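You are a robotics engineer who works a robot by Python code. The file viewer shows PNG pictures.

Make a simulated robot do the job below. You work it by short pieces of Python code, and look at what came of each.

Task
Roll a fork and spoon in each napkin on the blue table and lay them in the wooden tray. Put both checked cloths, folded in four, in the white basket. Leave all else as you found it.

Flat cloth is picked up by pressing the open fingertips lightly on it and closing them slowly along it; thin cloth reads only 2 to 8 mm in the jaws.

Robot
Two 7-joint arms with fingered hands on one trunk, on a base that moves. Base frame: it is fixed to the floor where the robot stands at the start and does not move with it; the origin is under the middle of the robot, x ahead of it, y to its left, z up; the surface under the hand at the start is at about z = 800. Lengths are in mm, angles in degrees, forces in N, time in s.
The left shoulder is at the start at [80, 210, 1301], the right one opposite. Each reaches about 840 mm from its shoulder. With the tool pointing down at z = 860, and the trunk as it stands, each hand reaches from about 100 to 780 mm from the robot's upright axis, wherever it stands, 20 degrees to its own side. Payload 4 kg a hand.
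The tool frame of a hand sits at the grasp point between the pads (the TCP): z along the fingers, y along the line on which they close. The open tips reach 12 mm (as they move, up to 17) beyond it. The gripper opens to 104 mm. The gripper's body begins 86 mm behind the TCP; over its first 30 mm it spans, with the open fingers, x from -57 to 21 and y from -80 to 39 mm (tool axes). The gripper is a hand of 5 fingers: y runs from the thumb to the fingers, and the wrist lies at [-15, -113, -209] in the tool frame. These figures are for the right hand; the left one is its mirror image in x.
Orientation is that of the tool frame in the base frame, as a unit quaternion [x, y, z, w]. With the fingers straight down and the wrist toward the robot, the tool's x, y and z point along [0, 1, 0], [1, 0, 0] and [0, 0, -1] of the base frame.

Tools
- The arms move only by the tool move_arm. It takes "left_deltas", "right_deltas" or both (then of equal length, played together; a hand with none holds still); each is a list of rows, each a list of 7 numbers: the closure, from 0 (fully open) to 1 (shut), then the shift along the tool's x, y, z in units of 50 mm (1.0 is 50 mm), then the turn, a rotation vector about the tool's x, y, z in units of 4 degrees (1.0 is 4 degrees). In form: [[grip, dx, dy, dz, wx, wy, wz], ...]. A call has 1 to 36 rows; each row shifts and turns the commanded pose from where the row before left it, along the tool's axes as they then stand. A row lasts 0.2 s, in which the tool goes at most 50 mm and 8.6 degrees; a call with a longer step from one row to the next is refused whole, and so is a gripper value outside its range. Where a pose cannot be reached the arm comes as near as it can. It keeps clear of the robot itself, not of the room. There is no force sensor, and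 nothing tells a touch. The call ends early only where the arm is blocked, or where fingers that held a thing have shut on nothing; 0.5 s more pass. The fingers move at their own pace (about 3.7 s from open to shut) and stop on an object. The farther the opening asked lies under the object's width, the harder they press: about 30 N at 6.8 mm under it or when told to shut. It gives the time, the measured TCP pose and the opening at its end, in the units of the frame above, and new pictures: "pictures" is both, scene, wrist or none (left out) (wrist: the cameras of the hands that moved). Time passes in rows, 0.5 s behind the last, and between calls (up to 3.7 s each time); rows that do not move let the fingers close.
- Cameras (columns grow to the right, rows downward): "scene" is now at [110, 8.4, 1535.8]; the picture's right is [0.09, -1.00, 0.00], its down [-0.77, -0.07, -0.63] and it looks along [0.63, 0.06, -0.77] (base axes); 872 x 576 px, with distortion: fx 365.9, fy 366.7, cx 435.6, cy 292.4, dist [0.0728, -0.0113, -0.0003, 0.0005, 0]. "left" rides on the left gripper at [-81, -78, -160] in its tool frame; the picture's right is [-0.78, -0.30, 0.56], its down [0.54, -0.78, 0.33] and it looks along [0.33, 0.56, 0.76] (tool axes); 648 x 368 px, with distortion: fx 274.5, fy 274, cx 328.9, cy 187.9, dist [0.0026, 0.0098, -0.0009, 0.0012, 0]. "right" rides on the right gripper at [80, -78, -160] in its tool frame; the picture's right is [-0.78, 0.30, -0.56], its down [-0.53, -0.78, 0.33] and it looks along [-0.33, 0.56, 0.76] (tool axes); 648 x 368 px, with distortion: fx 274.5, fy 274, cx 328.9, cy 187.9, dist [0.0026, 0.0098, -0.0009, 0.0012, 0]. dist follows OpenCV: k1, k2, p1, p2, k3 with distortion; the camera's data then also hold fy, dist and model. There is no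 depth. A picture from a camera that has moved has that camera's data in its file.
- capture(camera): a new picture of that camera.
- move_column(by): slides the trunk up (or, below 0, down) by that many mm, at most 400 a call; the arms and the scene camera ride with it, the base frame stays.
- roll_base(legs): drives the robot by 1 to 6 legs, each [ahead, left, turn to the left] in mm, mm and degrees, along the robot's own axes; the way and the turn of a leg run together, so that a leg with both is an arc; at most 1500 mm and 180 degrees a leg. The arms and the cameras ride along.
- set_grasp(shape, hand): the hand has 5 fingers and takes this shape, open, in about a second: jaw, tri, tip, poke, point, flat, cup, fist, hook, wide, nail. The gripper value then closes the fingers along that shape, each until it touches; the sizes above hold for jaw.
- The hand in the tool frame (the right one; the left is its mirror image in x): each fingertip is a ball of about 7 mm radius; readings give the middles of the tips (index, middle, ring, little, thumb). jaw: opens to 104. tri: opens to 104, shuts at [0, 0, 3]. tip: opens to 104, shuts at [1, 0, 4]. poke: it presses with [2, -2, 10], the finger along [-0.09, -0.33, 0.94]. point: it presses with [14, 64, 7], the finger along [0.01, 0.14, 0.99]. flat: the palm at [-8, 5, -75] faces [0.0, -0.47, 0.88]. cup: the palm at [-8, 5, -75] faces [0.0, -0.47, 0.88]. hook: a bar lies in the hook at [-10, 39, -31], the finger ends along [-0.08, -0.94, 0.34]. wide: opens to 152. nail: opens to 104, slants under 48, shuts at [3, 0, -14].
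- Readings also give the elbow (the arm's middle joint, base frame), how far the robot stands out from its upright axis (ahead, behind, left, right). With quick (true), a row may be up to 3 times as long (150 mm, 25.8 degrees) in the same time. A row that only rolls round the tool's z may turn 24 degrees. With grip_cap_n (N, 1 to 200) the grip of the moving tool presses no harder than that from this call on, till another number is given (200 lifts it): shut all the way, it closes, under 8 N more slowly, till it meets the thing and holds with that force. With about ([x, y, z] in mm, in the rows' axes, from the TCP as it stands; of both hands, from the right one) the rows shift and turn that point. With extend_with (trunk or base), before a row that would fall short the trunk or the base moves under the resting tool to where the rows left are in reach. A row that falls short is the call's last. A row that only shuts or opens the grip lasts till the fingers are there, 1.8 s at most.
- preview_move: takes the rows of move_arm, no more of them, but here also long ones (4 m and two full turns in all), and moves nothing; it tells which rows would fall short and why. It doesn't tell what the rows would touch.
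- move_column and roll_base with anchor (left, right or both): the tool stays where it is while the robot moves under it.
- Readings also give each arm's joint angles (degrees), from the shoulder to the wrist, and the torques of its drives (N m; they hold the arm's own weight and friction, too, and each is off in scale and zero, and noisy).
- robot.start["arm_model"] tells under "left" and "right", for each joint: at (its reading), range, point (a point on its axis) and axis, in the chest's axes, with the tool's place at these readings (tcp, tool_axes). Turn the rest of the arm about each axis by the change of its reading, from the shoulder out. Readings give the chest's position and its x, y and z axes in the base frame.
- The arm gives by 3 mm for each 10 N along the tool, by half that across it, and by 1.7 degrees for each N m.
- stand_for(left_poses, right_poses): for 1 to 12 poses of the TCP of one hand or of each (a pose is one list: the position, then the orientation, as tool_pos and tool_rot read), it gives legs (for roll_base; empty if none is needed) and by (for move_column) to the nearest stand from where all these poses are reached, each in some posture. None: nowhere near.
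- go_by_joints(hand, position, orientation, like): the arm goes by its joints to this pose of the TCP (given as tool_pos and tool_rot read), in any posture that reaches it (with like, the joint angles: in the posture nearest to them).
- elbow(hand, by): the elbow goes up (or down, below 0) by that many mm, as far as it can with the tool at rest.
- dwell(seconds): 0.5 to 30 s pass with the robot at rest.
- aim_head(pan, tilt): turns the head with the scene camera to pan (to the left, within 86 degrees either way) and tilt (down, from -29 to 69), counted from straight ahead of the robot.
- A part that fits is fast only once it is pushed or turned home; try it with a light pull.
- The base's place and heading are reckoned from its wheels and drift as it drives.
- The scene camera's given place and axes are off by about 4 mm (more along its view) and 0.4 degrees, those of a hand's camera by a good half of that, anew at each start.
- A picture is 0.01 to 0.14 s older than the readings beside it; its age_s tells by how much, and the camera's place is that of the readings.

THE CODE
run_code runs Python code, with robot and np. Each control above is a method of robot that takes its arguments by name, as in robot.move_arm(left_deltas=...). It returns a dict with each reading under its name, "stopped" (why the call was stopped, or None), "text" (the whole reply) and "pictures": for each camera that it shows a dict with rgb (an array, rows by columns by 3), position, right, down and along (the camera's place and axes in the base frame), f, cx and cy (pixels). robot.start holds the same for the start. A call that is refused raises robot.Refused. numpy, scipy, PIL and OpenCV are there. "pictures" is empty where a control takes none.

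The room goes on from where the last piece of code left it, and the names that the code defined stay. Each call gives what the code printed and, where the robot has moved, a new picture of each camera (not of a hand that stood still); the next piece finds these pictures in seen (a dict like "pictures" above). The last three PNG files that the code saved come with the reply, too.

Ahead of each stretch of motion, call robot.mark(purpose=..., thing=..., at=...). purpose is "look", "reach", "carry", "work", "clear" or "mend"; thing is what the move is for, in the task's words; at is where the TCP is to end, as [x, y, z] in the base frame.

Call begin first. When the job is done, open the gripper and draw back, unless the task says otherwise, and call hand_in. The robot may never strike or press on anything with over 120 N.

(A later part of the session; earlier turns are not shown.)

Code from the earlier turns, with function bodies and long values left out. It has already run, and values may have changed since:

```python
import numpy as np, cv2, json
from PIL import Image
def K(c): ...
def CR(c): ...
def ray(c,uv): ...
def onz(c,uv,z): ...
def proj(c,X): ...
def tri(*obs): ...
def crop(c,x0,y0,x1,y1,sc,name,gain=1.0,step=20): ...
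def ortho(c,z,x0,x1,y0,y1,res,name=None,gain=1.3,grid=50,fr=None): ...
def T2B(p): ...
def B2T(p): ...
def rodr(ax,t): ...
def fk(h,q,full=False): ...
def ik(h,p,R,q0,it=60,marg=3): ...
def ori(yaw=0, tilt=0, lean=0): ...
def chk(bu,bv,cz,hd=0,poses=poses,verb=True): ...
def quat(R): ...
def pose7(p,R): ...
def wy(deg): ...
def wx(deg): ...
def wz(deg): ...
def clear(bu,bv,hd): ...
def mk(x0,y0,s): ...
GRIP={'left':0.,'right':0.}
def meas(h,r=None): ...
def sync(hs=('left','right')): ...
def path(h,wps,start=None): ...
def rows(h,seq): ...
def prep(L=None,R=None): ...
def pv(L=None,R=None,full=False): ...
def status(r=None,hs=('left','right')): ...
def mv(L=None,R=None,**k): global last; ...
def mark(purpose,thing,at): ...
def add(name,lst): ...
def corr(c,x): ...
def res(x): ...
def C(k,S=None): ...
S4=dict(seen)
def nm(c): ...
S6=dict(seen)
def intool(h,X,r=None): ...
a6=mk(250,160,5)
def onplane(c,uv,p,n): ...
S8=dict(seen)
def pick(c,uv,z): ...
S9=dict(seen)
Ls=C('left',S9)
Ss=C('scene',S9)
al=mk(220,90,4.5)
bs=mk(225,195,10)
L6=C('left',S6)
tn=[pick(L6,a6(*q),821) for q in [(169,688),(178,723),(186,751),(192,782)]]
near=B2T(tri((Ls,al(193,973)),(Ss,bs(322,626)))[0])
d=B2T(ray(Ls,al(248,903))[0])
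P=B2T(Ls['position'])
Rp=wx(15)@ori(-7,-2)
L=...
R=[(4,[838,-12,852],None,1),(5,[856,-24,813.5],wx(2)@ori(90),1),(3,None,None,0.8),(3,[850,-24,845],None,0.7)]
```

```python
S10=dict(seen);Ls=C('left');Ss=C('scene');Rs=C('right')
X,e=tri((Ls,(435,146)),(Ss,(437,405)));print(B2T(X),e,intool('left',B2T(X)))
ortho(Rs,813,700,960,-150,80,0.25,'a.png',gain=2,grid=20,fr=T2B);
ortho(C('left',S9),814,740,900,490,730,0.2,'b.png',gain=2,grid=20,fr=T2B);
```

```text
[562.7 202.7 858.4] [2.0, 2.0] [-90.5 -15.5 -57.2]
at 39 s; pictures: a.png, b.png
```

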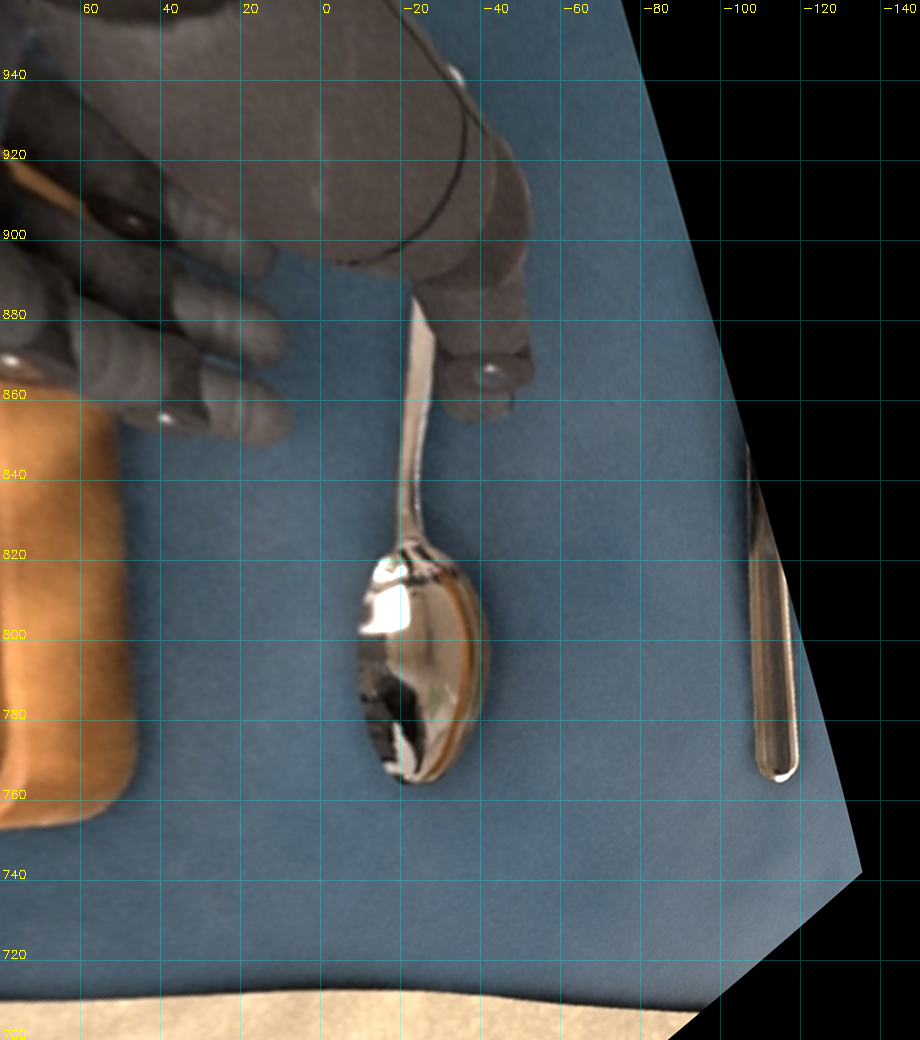

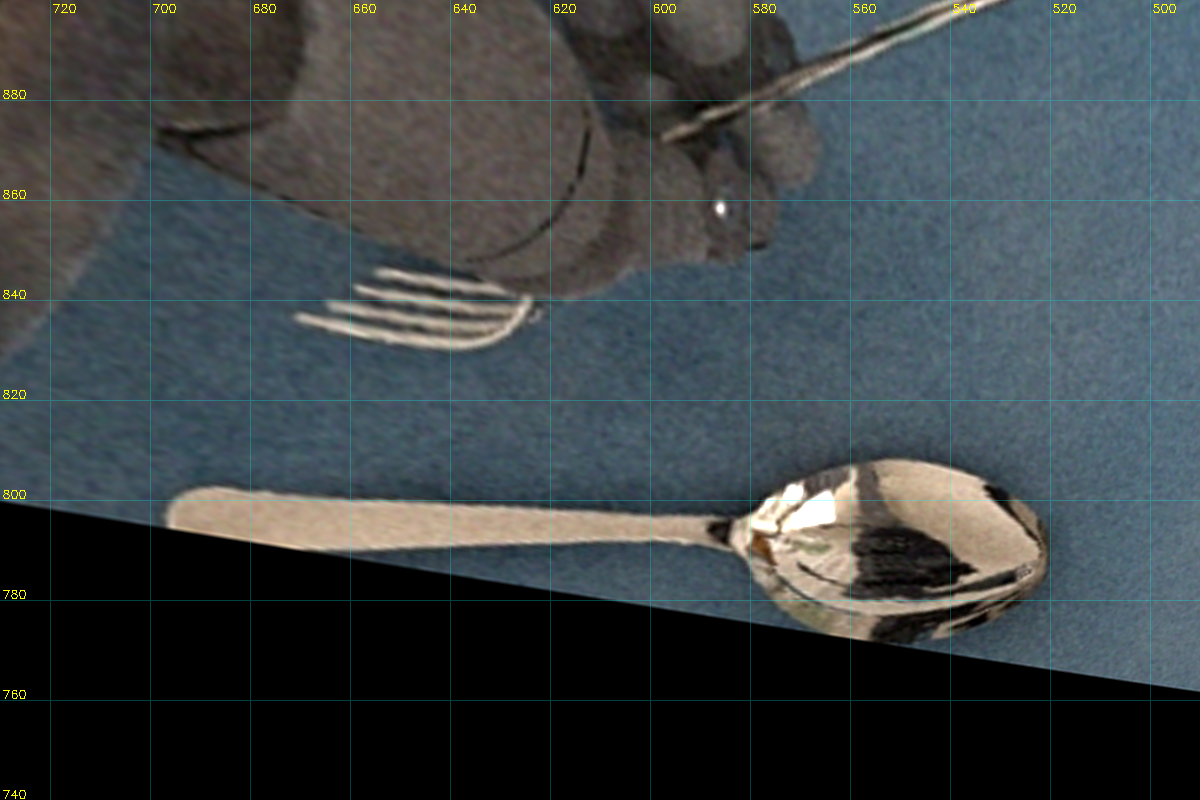

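```python
mark("carry","fork onto the red napkin",[591,300,814])
r=mv([(4,[591,300,814.5],wx(4)@ori(4,-2),1),(1,None,None,0.78)])
mark("clear","fork on the red napkin",[600,305,860])
r=mv([(3,[594,302,858],ori(3,-2),0.65)])
mark("mend","right spoon: take it again across the bowl",[797,-25,817])
r=robot.set_grasp(shape='tri',hand='right');last=r;GRIP['right']=0.
```

```text
NOTE ["left joints allow a turn about the tool's z of: [70.0, -50.0]"]
t 42.1 stopped None chest [ 227.9  141.7 1185.9]
left pos [591.1 299.3 814.6] err [ 0.1 -0.7  0.1] rot err [ 0.1  0.2 -0.2] open 23.8 g 0.78
   q [  60.   47. -120.  122.    1.  -84.   71.] tau [-0.4  5.4  1.2  4.9 -0.8  0.2 -0.1] elb [363. 572. 989.]
   tips [[-8.1, 19.6, 3.3], [8.9, 17.8, 3.9], [25.3, -6.7, -56.2], [36.1, -7.9, -61.7], [0.2, -19.9, 2.6]] low z [804.4 805.  865.2 871.4 804.3]
NOTE ["left joints allow a turn about the tool's z of: [60.0, -40.0]"]
t 43.7 stopped None chest [ 227.8  141.8 1186.7]
left pos [594.8 302.  857.1] err [ 0.8 -0.  -0.9] rot err [ 0.2 -0.1  0.1] open 36.2 g 0.65
   q [  61.   50. -112.  128.   10.  -84.   67.] tau [ 0.   5.3  1.2  4.5 -0.9  0.4  0. ] elb [ 359.  582. 1000.]
   tips [[-8.0, 24.5, 3.8], [8.7, 25.5, 2.8], [25.3, -6.7, -56.2], [36.1, -7.9, -61.7], [0.7, -25.9, 3.0]] low z [847.2 848.3 906.1 911.6 846.2]
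at 45 s; pictures: scene, right, left
```

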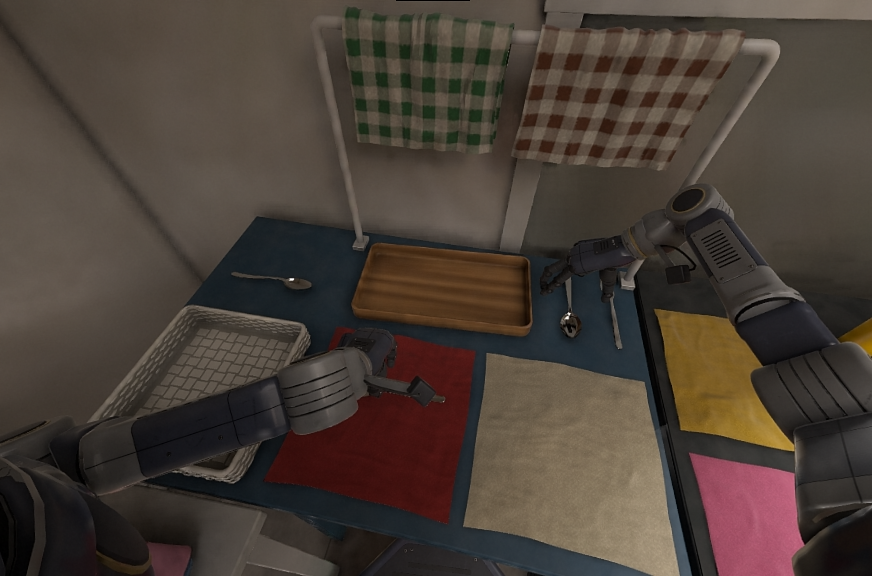

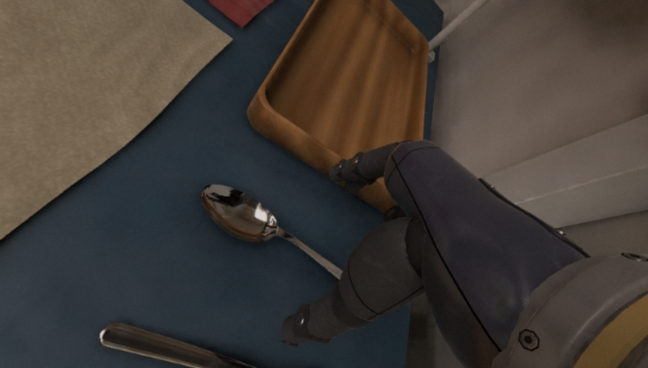

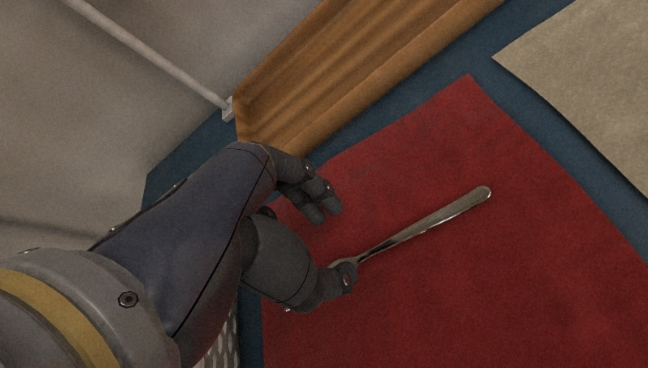

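```python
S11=dict(seen)
ortho(C('left'),806,480,740,130,460,0.3,'a.png',gain=2,grid=20,fr=T2B);
im=np.hstack([ortho(C('right'),814,740,860,-70,20,0.2,None,gain=2,grid=10,fr=T2B),ortho(C('scene'),814,740,860,-70,20,0.2,None,gain=2,grid=10,fr=T2B),ortho(C('right',S4),814,730,850,-35,55,0.2,None,gain=2,grid=10,fr=T2B)])
Image.fromarray(im).save('b.png')
```

```text
at 45 s; pictures: a.png, b.png
```

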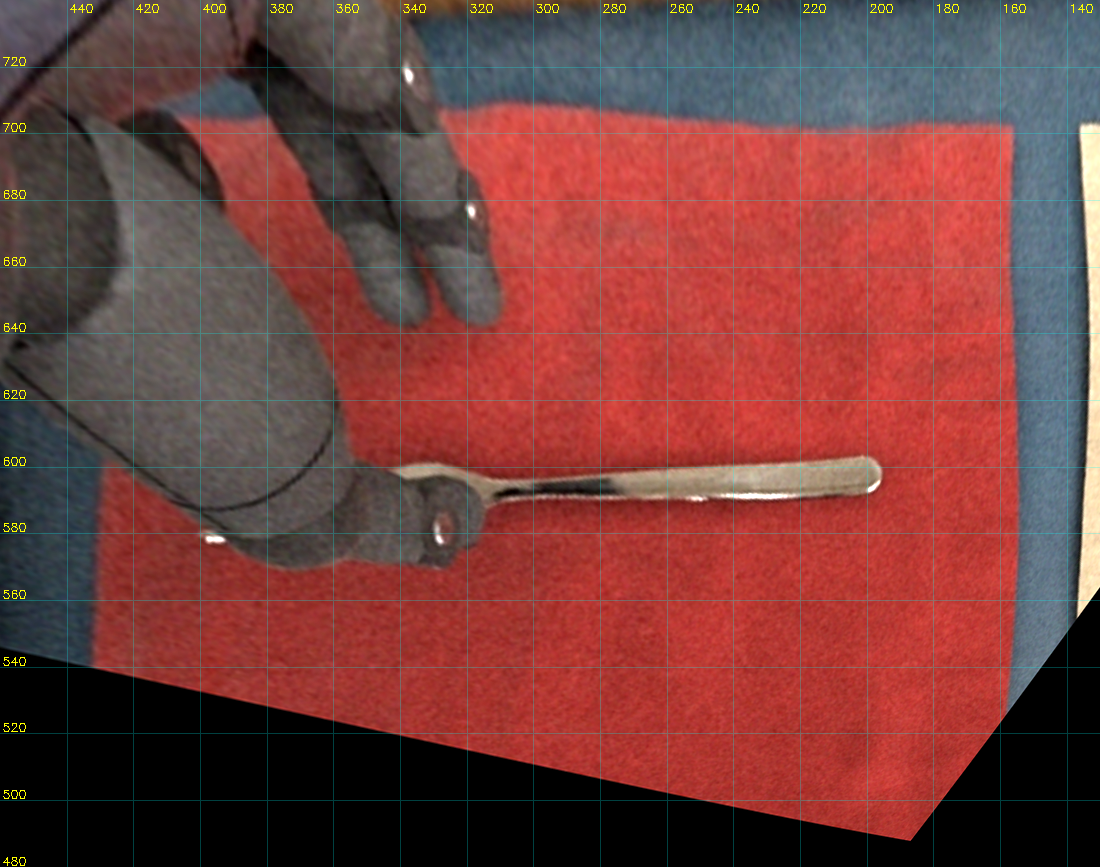

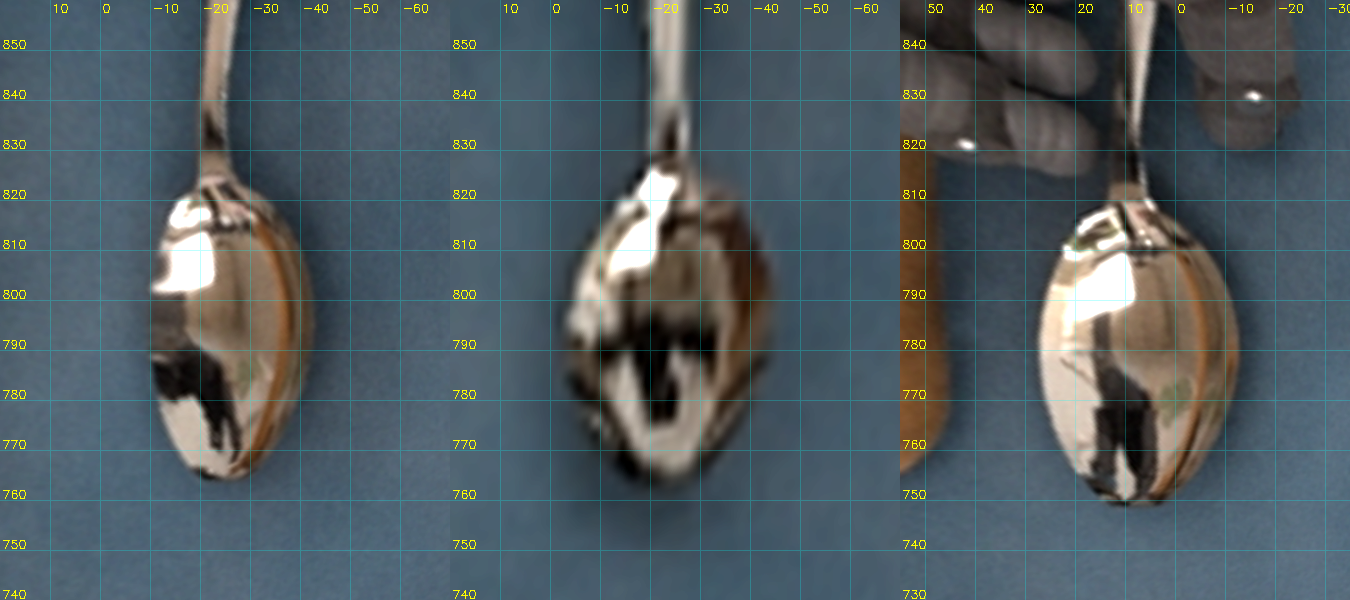

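```python
mark("reach","both spoons, across their bowls",[790.5,553,817])
L=[(3,[625,340,885],None,0.6),(8,[785,548,880],ori(-2,-1),0.5),(4,[790.5,553,817],None,0.5)]
R=[(10,[799,-22,845],wx(1)@ori(89),0.5),(5,[797.5,-22,817],None,0.5)]
r=mv(L,R,grip_cap_n=8)
```

```text
NOTE ["left joints allow a turn about the tool's z of: [70.0, -130.0]", "right joints allow a turn about the tool's z of: [180.0, -60.0]"]
t 48.8 stopped None chest [ 228.   142.3 1185.4]
left pos [791.  553.  816.8] err [ 0.5 -0.  -0.2] rot err [-0.1 -0.2  0.1] open 51.6 g 0.5
   q [ 61.  65. -89.  70.  63. -44.   4.] tau [-0.1 11.9  2.8  3.1  0.1  0.8 -0. ] elb [ 376.  614. 1057.]
   tips [[-8.5, 33.0, 4.0], [9.9, 32.6, 3.7], [25.3, -6.7, -56.2], [36.1, -7.9, -61.7], [-0.1, -34.4, 2.7]] low z [806.5 806.8 865.8 871.3 806.4]
right pos [797.5 -21.7 817.2] err [0.  0.3 0.2] rot err [0.2 0.3 0.1] open 51.6 g 0.5
   q [ 41.  58. -66.  54.  88. -81. -80.] tau [ 0.6 11.9  4.2  4.2  0.9  0.   0.1] elb [ 518. -220. 1021.]
   tips [[9.4, 32.8, 4.6], [-8.8, 32.6, 4.3], [-25.3, -7.0, -55.6], [-35.9, -8.2, -62.3], [-0.1, -33.0, 2.8]] low z [806.4 806.6 865.5 872.1 806.7]
at 49 s; pictures: scene, right, left
```

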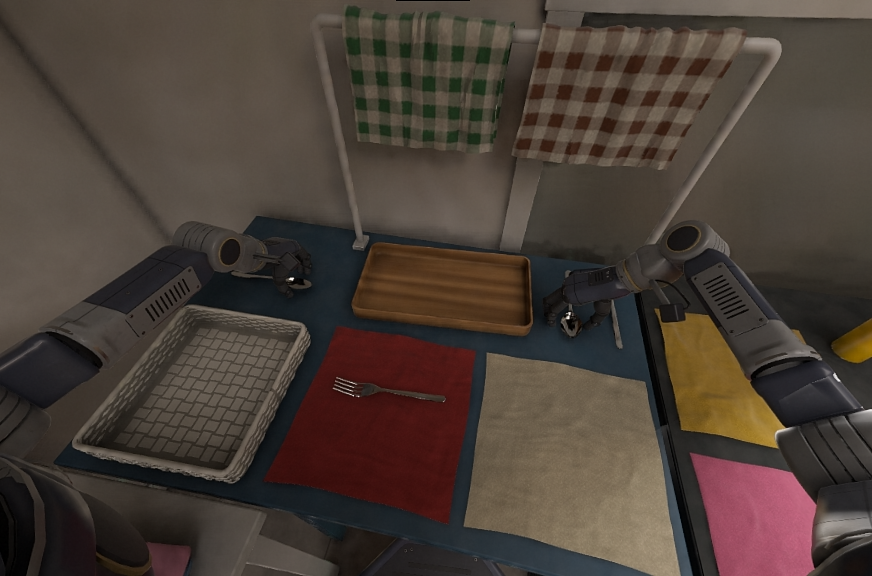

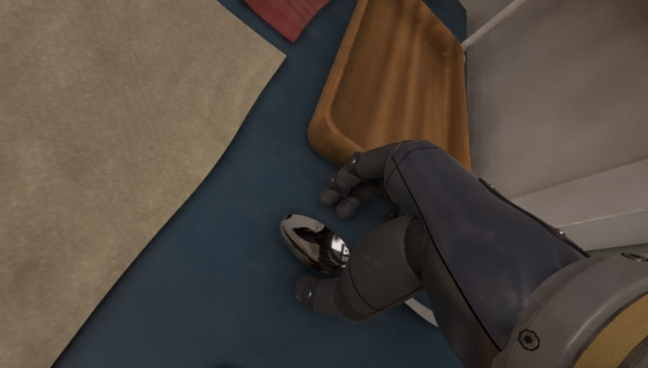

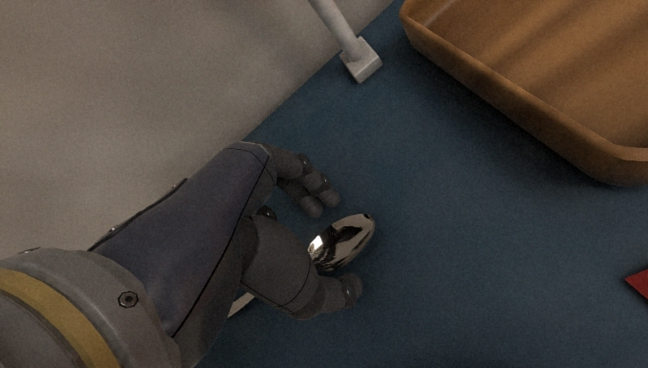

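```python
S12=dict(seen)
rows_=[]
for z in (810,815):
    rows_.append(np.hstack([ortho(C('left',S),z,755,830,505,600,0.2,None,gain=2.5,grid=10,fr=T2B) for S in (S12,S6,S8)]))
Image.fromarray(np.vstack(rows_)).save('a.png')
```

```text
at 49 s; pictures: a.png
```

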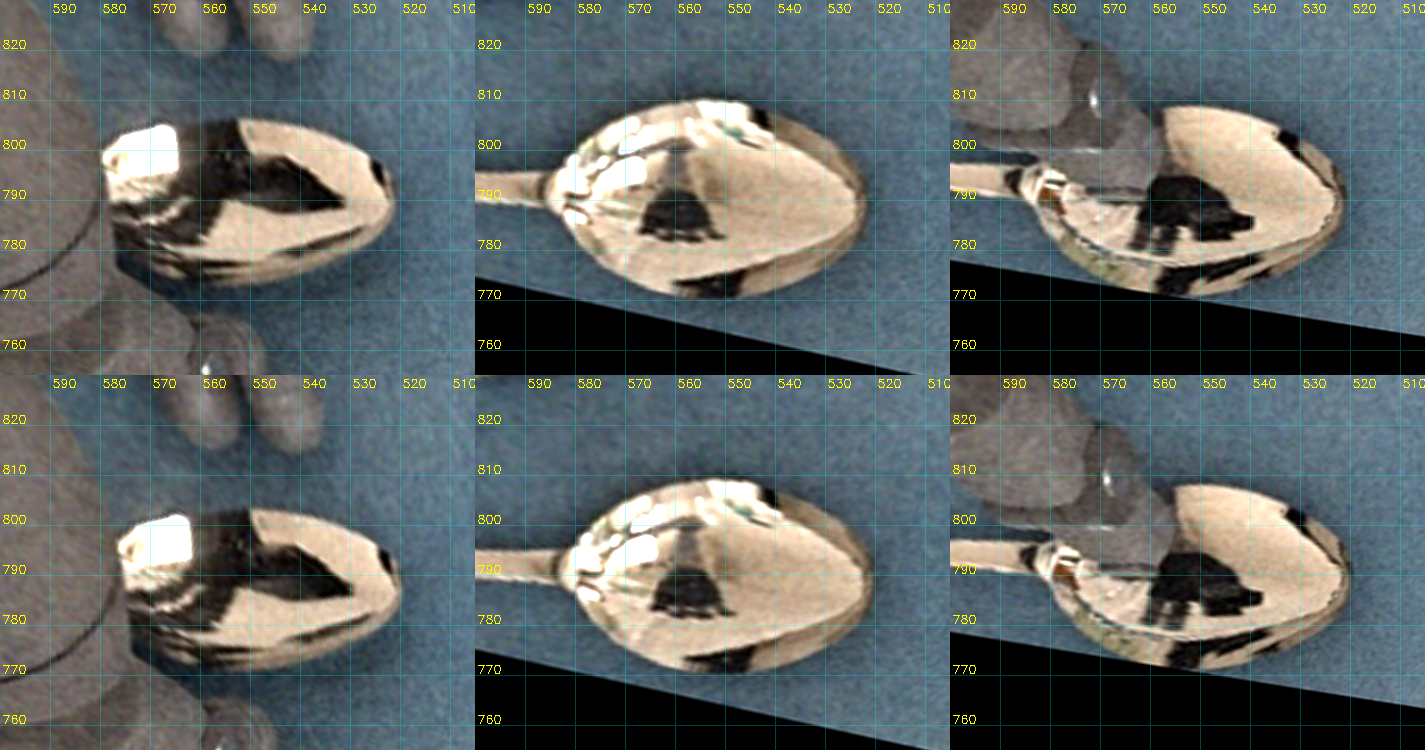

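```python
r=mv([(1,[790,553,816.3],None,0.5),(1,None,None,1.0),(1,None,None,1.0)],[(1,[797.5,-23,816.3],None,0.5),(1,None,None,1.0),(1,None,None,1.0)],grip_cap_n=8)
if last['left_opening']>25 and last['right_opening']>25:
    mark("carry","spoons to the napkins",[790,553,850])
    r=mv([(4,[790,553,846],None,1)],[(4,[797.5,-23,846],None,1)])
```

```text
NOTE ["left joints allow a turn about the tool's z of: [70.0, -130.0]", "right joints allow a turn about the tool's z of: [180.0, -60.0]"]
t 52.1 stopped None chest [ 227.6  142.  1185.4]
left pos [790.4 553.3 818.9] err [0.4 0.3 2.6] rot err [-0.1 -0.4  0.1] open 8.4 g 1.0
   q [ 61.  65. -89.  70.  63. -44.   4.] tau [-0.3 10.5  1.9  2.5  0.   0.3 -0.1] elb [ 374.  615. 1058.]
   tips [[-9.0, 7.0, 3.8], [8.7, 8.4, 3.1], [25.0, -7.0, -61.2], [36.7, -8.4, -66.1], [0.1, -11.9, 2.0]] low z [808.3 809.  872.9 877.7 809.6]
right pos [796.7 -22.9 816.9] err [-0.8  0.1  0.6] rot err [0.2 0.3 0.1] open 11.9 g 1.0
   q [ 41.  58. -66.  54.  88. -81. -81.] tau [ 0.3 11.6  4.1  4.   0.8 -0.   0.1] elb [ 518. -220. 1020.]
   tips [[8.5, 7.3, 3.9], [-8.0, 10.2, 1.6], [-25.6, -6.8, -65.5], [-37.2, -5.2, -71.0], [0.3, -8.7, 1.8]] low z [806.2 808.5 875.1 880.6 807.9]
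at 52 s; pictures: scene, right, left
```

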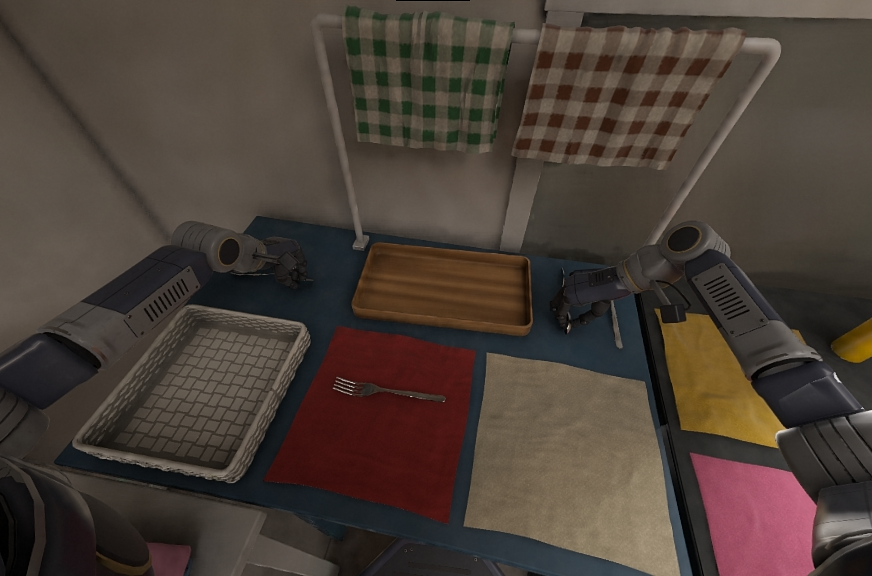

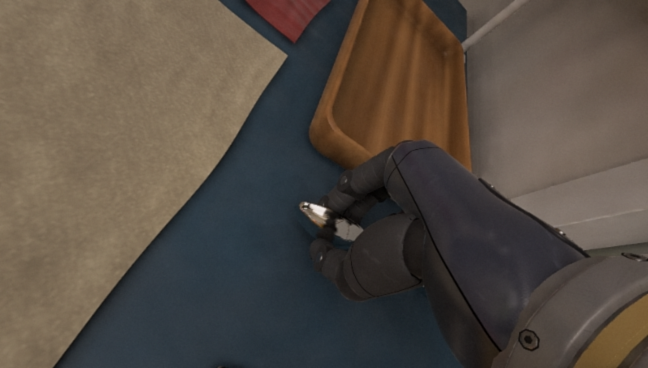

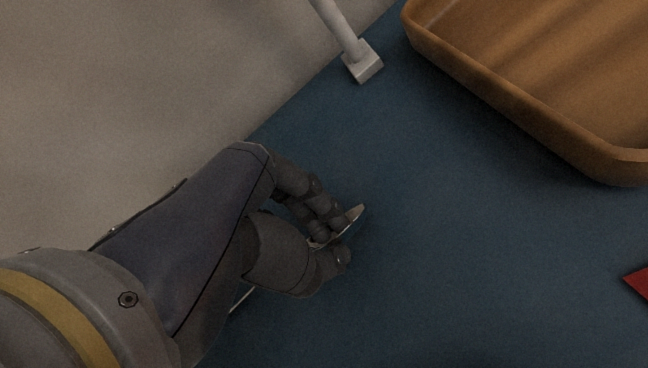

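```python
mark("carry","spoons to the napkins",[790,553,850])
r=mv([(2,[790,553,827],None,1),(2,[790,553,848],None,1)],[(2,[797,-23,825],None,1),(2,[797,-23,848],None,1)],pictures='both')
P_=r['pictures']
crop(P_['left'],200,160,420,368,5,'a.png',2.4,step=10);
crop(P_['right'],260,160,480,368,5,'b.png',2.4,step=10);
im=np.hstack([crop(P_['scene'],210,220,330,300,6,None,2.4,step=10),crop(P_['scene'],530,255,650,335,6,None,2.4,step=10)]);Image.fromarray(im).save('c.png')
```

```text
NOTE ["left joints allow a turn about the tool's z of: [70.0, -140.0]", "right joints allow a turn about the tool's z of: [240.0, -80.0]"]
t 53.3 stopped None chest [ 228.1  142.3 1185.2]
left pos [790.7 552.6 848.3] err [ 0.7 -0.4  0.3] rot err [-0.1 -0.2  0.1] open 5.9 g 1.0
   q [ 61.  68. -87.  73.  64. -48.   5.] tau [-0.8 12.2  3.   2.9 -0.   0.8 -0. ] elb [ 374.  621. 1069.]
   tips [[-8.5, 4.7, 4.4], [9.0, 7.2, 2.3], [24.8, -4.5, -65.2], [37.4, -6.9, -71.4], [0.7, -9.1, 1.8]] low z [837.  839.1 906.4 912.5 839.3]
right pos [796.2 -23.2 848.4] err [-0.8 -0.2  0.4] rot err [0.1 0.3 0.1] open 8.4 g 1.0
   q [ 42.  61. -66.  58.  90. -83. -77.] tau [ 0.1 11.6  4.6  3.9  1.   0.1  0.1] elb [ 521. -229. 1032.]
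   tips [[8.2, 7.1, 3.0], [-8.9, 9.5, 3.4], [-24.6, -4.5, -66.2], [-36.9, -4.8, -70.8], [0.3, -8.7, 1.8]] low z [838.6 838.1 907.4 911.9 839.4]
at 53 s; pictures: scene, right, left, a.png, b.png, c.png
```

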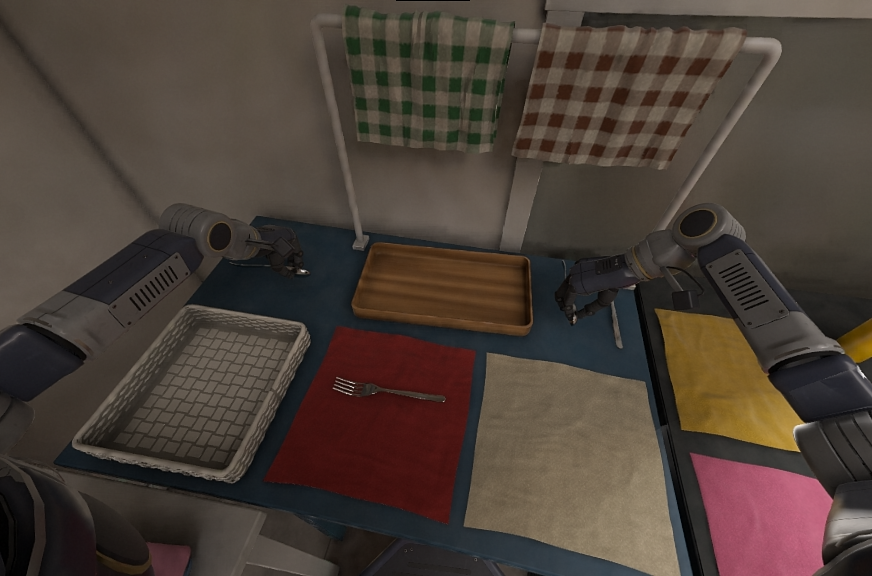

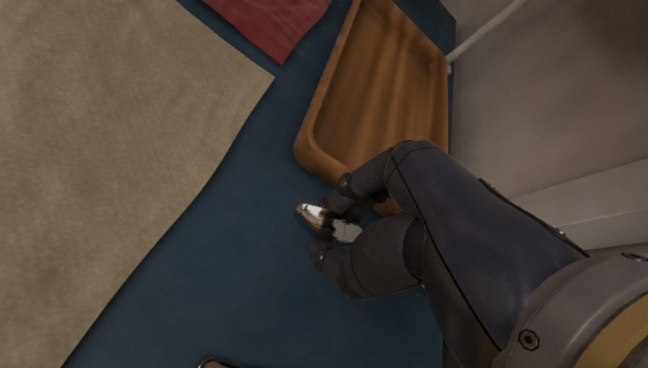

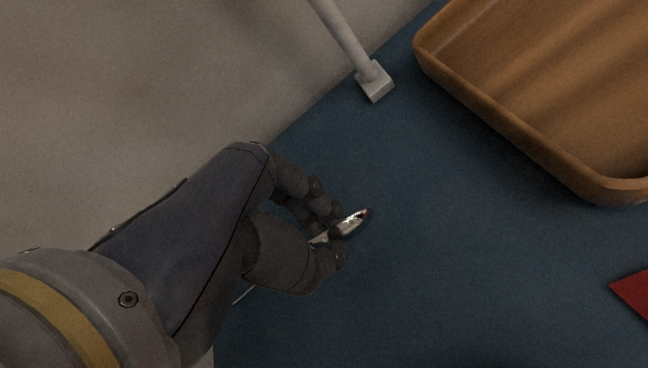

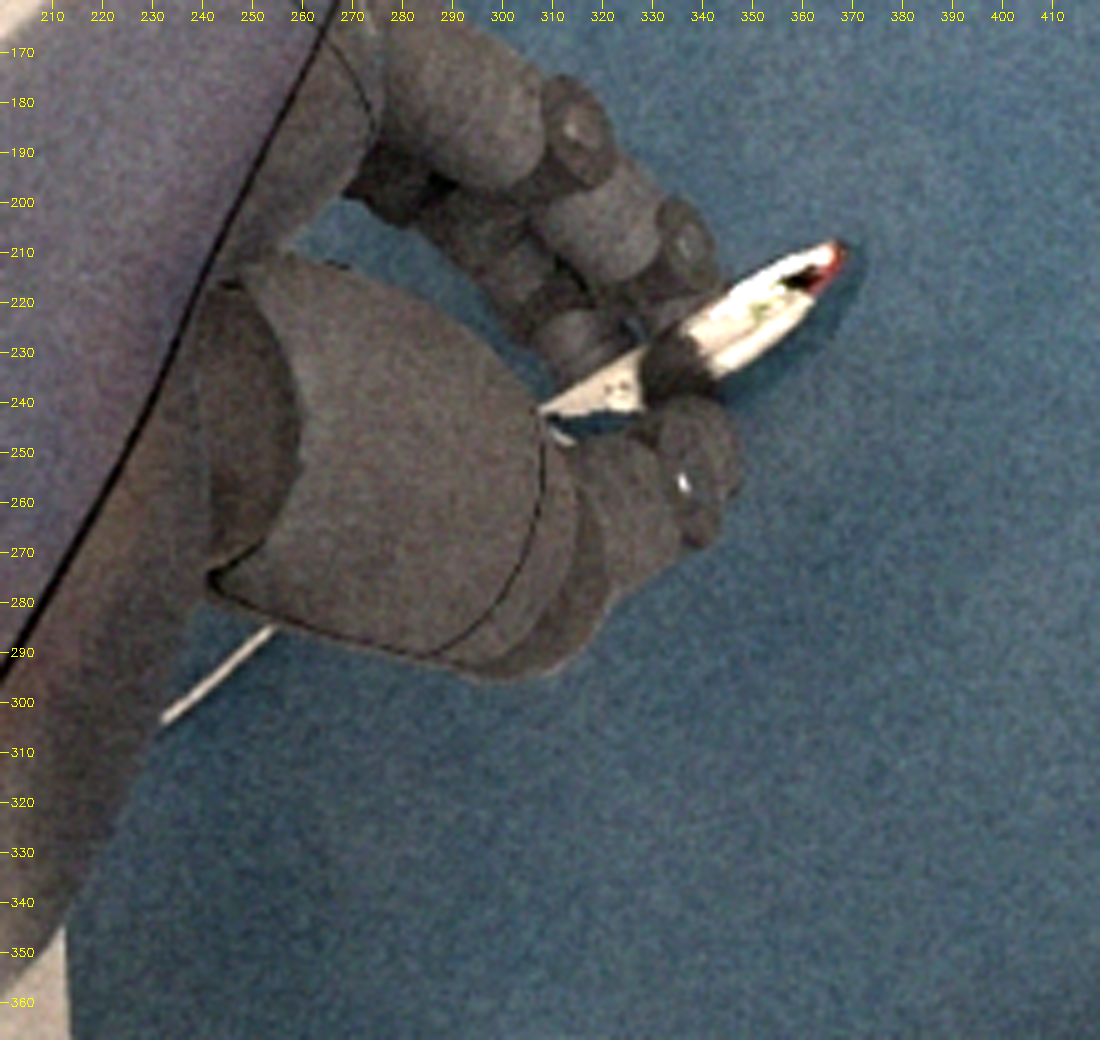

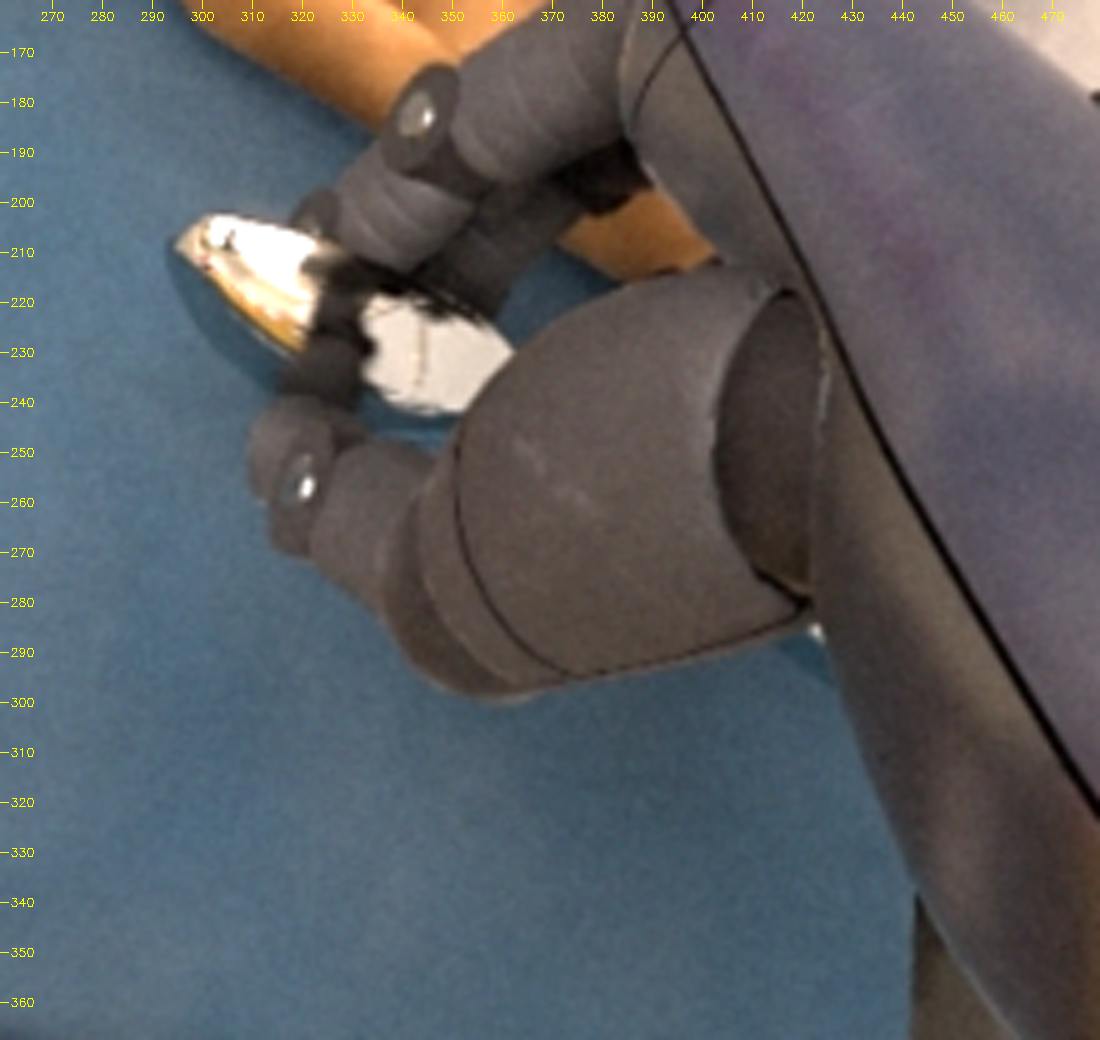

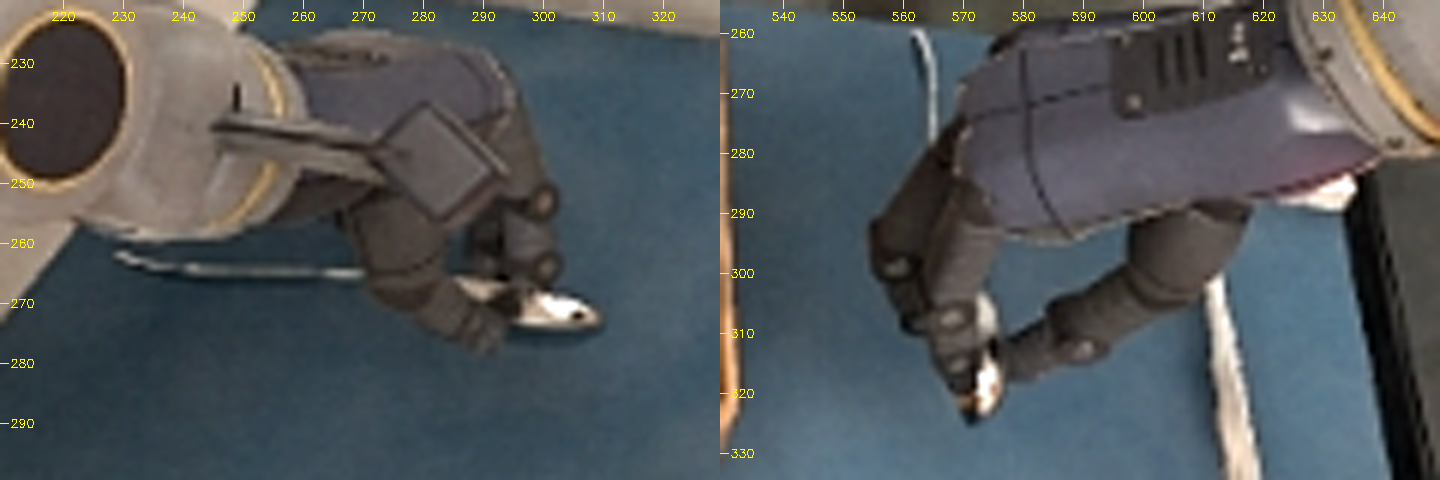

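```python
S13=dict(seen);Ss=C('scene',P_);Ls=C('left',P_);Rs=C('right',P_)
def onray_at(c,uv,X0,dist):
    d=B2T(ray(c,uv)[0]);P=B2T(c['position']);b_=(X0-P)@d;q=dist**2-(np.sum((X0-P)**2)-b_**2)
    return [P+d*(b_+s*np.sqrt(max(q,0))) for s in (-1,1)]
aL=mk(200,160,5);aR=mk(260,160,5);sL=mk(210,220,6);sR=mk(530-120,255,6)
tipL=B2T(tri((Ls,aL(845,245)),(Ss,sL(603,320)))[0]);tipR=B2T(tri((Rs,aR(175,243)),(Ss,sR(972,424)))[0])
print(tipL,intool('left',tipL),tipR,intool('right',tipR))
for X in onray_at(Ss,sL(117,253),tipL,188): print('L',X,intool('left',X),proj(Ls,T2B(X)))
for X in onray_at(Ss,sR(915,30),tipR,188): print('R',X,intool('right',X),proj(Rs,T2B(X)))
print(B2T(tri((Ls,aL(200,692)),(Ss,sL(250,272)))[0]),tri((Ls,aL(200,692)),(Ss,sL(250,272)))[1])
```

```text
[801.4 520.7 838.5] [-31.6  11.6  10.1] [766.1 -14.3 848.7] [30.3  8.3  0. ]
L [686.2 568.9 978.9] [  12.8 -102.1 -132.9] [[-10000. -10000.]]
L [805.9 708.3 828.5] [156.2   9.7  19.8] [[214.7 310.5]]
R [ 750.8   49.6 1024.8] [  47.5   75.4 -174.8] [[ 605.  -172.3]]
R [953.2  -5.4 832.7] [-156.7   20.    15.4] [[448.8 301.6]]
[782.1 632.1 862.6] [2.3, 2.3]
at 53 s; pictures: none, as the robot has not moved
```

```python
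RL=ori(2,-14)
L=[(3,[785,548,890],None,1),(10,[610,275,888],ori(2,-10),1),(3,[581,234,850],RL,1),(3,[580,233,831],None,1)]
R=[(3,[790,-23,868],None,1),(16,[610,-25,868],ori(0,-8),1)]
pv(L,R)
```

```text
left_deltas 19 max step 43.0 1.7
right_deltas 19 max step 16.1 8.3
every row is in reach
left fingertips at the last pose, as now bent (base frame): [[624.0, 67.0, 828.0], [630.0, 84.0, 829.0], [605.0, 106.0, 893.0], [606.0, 118.0, 898.0], [612.0, 79.0, 827.0]]
right fingertips at the last pose, as now bent (base frame): [[592.0, -174.0, 867.0], [591.0, -191.0, 867.0], [564.0, -201.0, 933.0], [559.0, -212.0, 938.0], [576.0, -177.0, 866.0]]
at 53 s; pictures: scene
```

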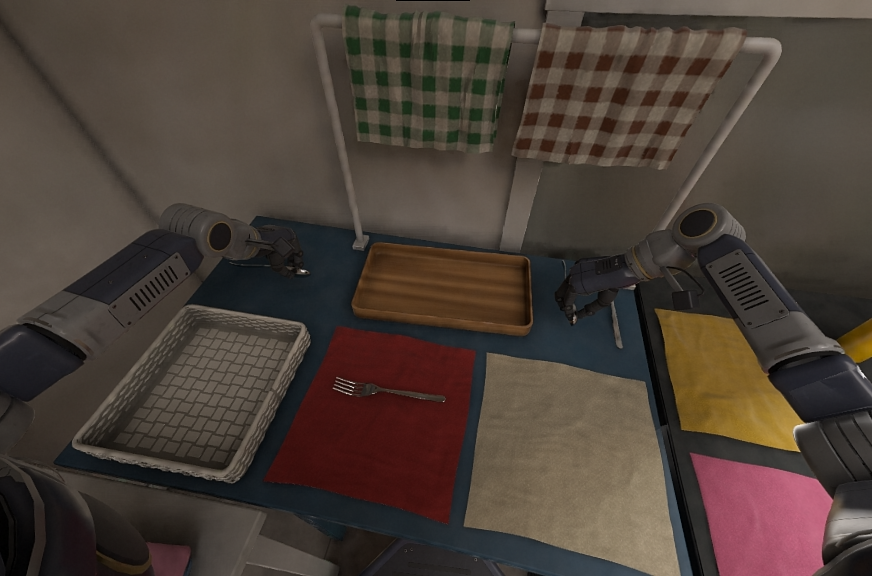

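```python
L=[(3,[785,548,898],None,1),(10,[610,275,896],ori(2,-10),1),(3,[581,234,852],RL,1),(3,[580,233,832],None,1)]
mark("carry","spoon to the red napkin",[580,233,832])
r=mv(L,R)
```

```text
NOTE ["left joints allow a turn about the tool's z of: [360.0, -50.0]", "right joints allow a turn about the tool's z of: [120.0, -270.0]"]
t 58.3 stopped None chest [ 226.4  141.5 1186.1]
left pos [579.8 232.5 831.8] err [-0.2 -0.5 -0.2] rot err [ 0.1  0.1 -0.2] open 5.1 g 1.0
   q [  48.   43. -127.  123.  -18.  -89.   85.] tau [-0.5  4.5  0.9  4.9 -1.1  0.1 -0. ] elb [397. 540. 975.]
   tips [[-8.5, 4.4, 3.3], [8.7, 6.1, 2.3], [24.8, -4.5, -65.2], [37.4, -6.9, -71.4], [0.1, -9.3, 1.8]] low z [822.6 824.  887.1 892.5 820.8]
right pos [609.3 -24.8 868.5] err [-0.7  0.2  0.5] rot err [0.  0.2 0.1] open 8.1 g 1.0
   q [ 105.   38. -129.  135.   -2.  -75.   45.] tau [ 0.3  2.4  2.4  5.8 -0.5  0.6  0.1] elb [ 276. -248.  956.]
   tips [[9.1, 6.6, 3.4], [-8.9, 9.5, 3.4], [-24.6, -4.5, -66.2], [-36.9, -4.8, -70.8], [2.6, -7.3, 1.6]] low z [859.  859.4 926.5 931.  858.9]
at 58 s; pictures: scene, right, left
```

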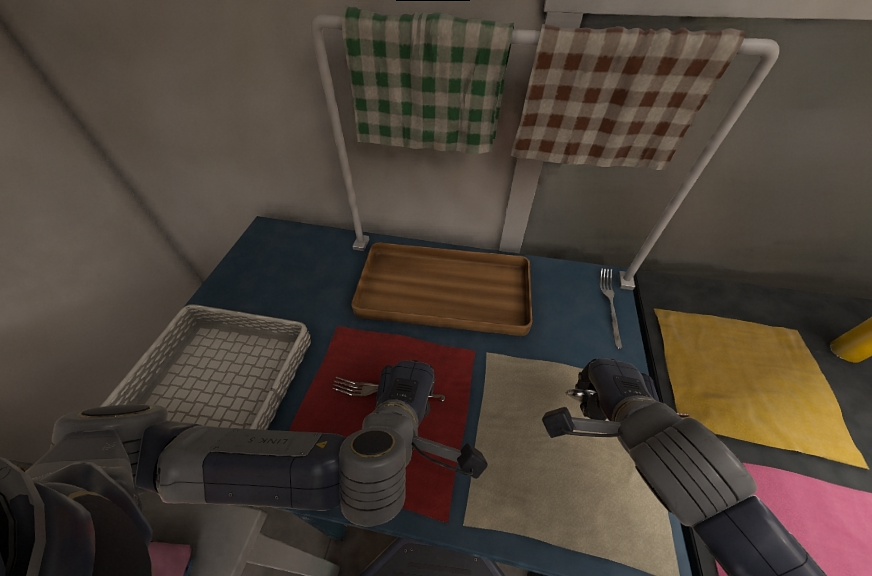

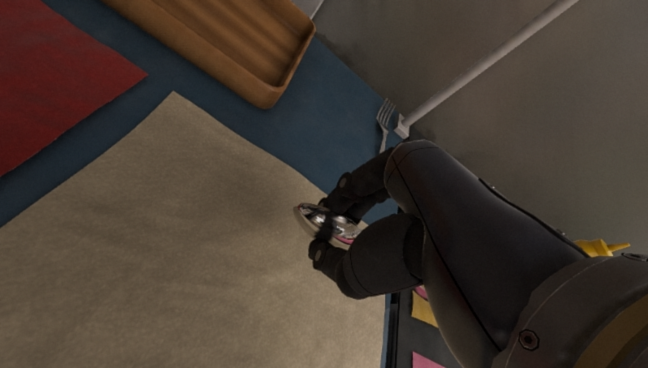

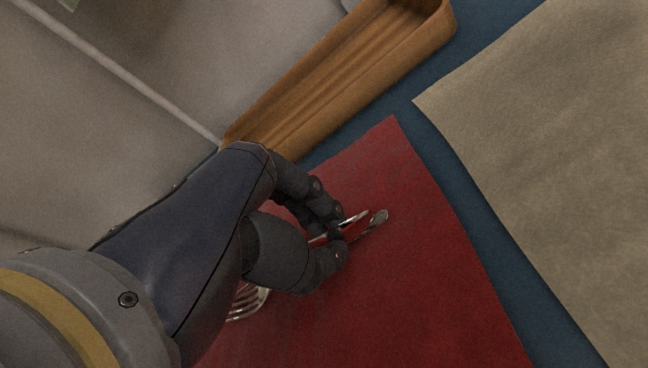

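```python
S14=dict(seen)
crop(S14['left'],200,160,420,368,5,'a.png',2.4,step=10);
crop(S14['scene'],320,350,460,420,9,'b.png',2.4,step=10);
crop(S14['scene'],550,350,720,440,8,'c.png',2.4,step=10);
```

```text
at 58 s; pictures: a.png, b.png, c.png
```

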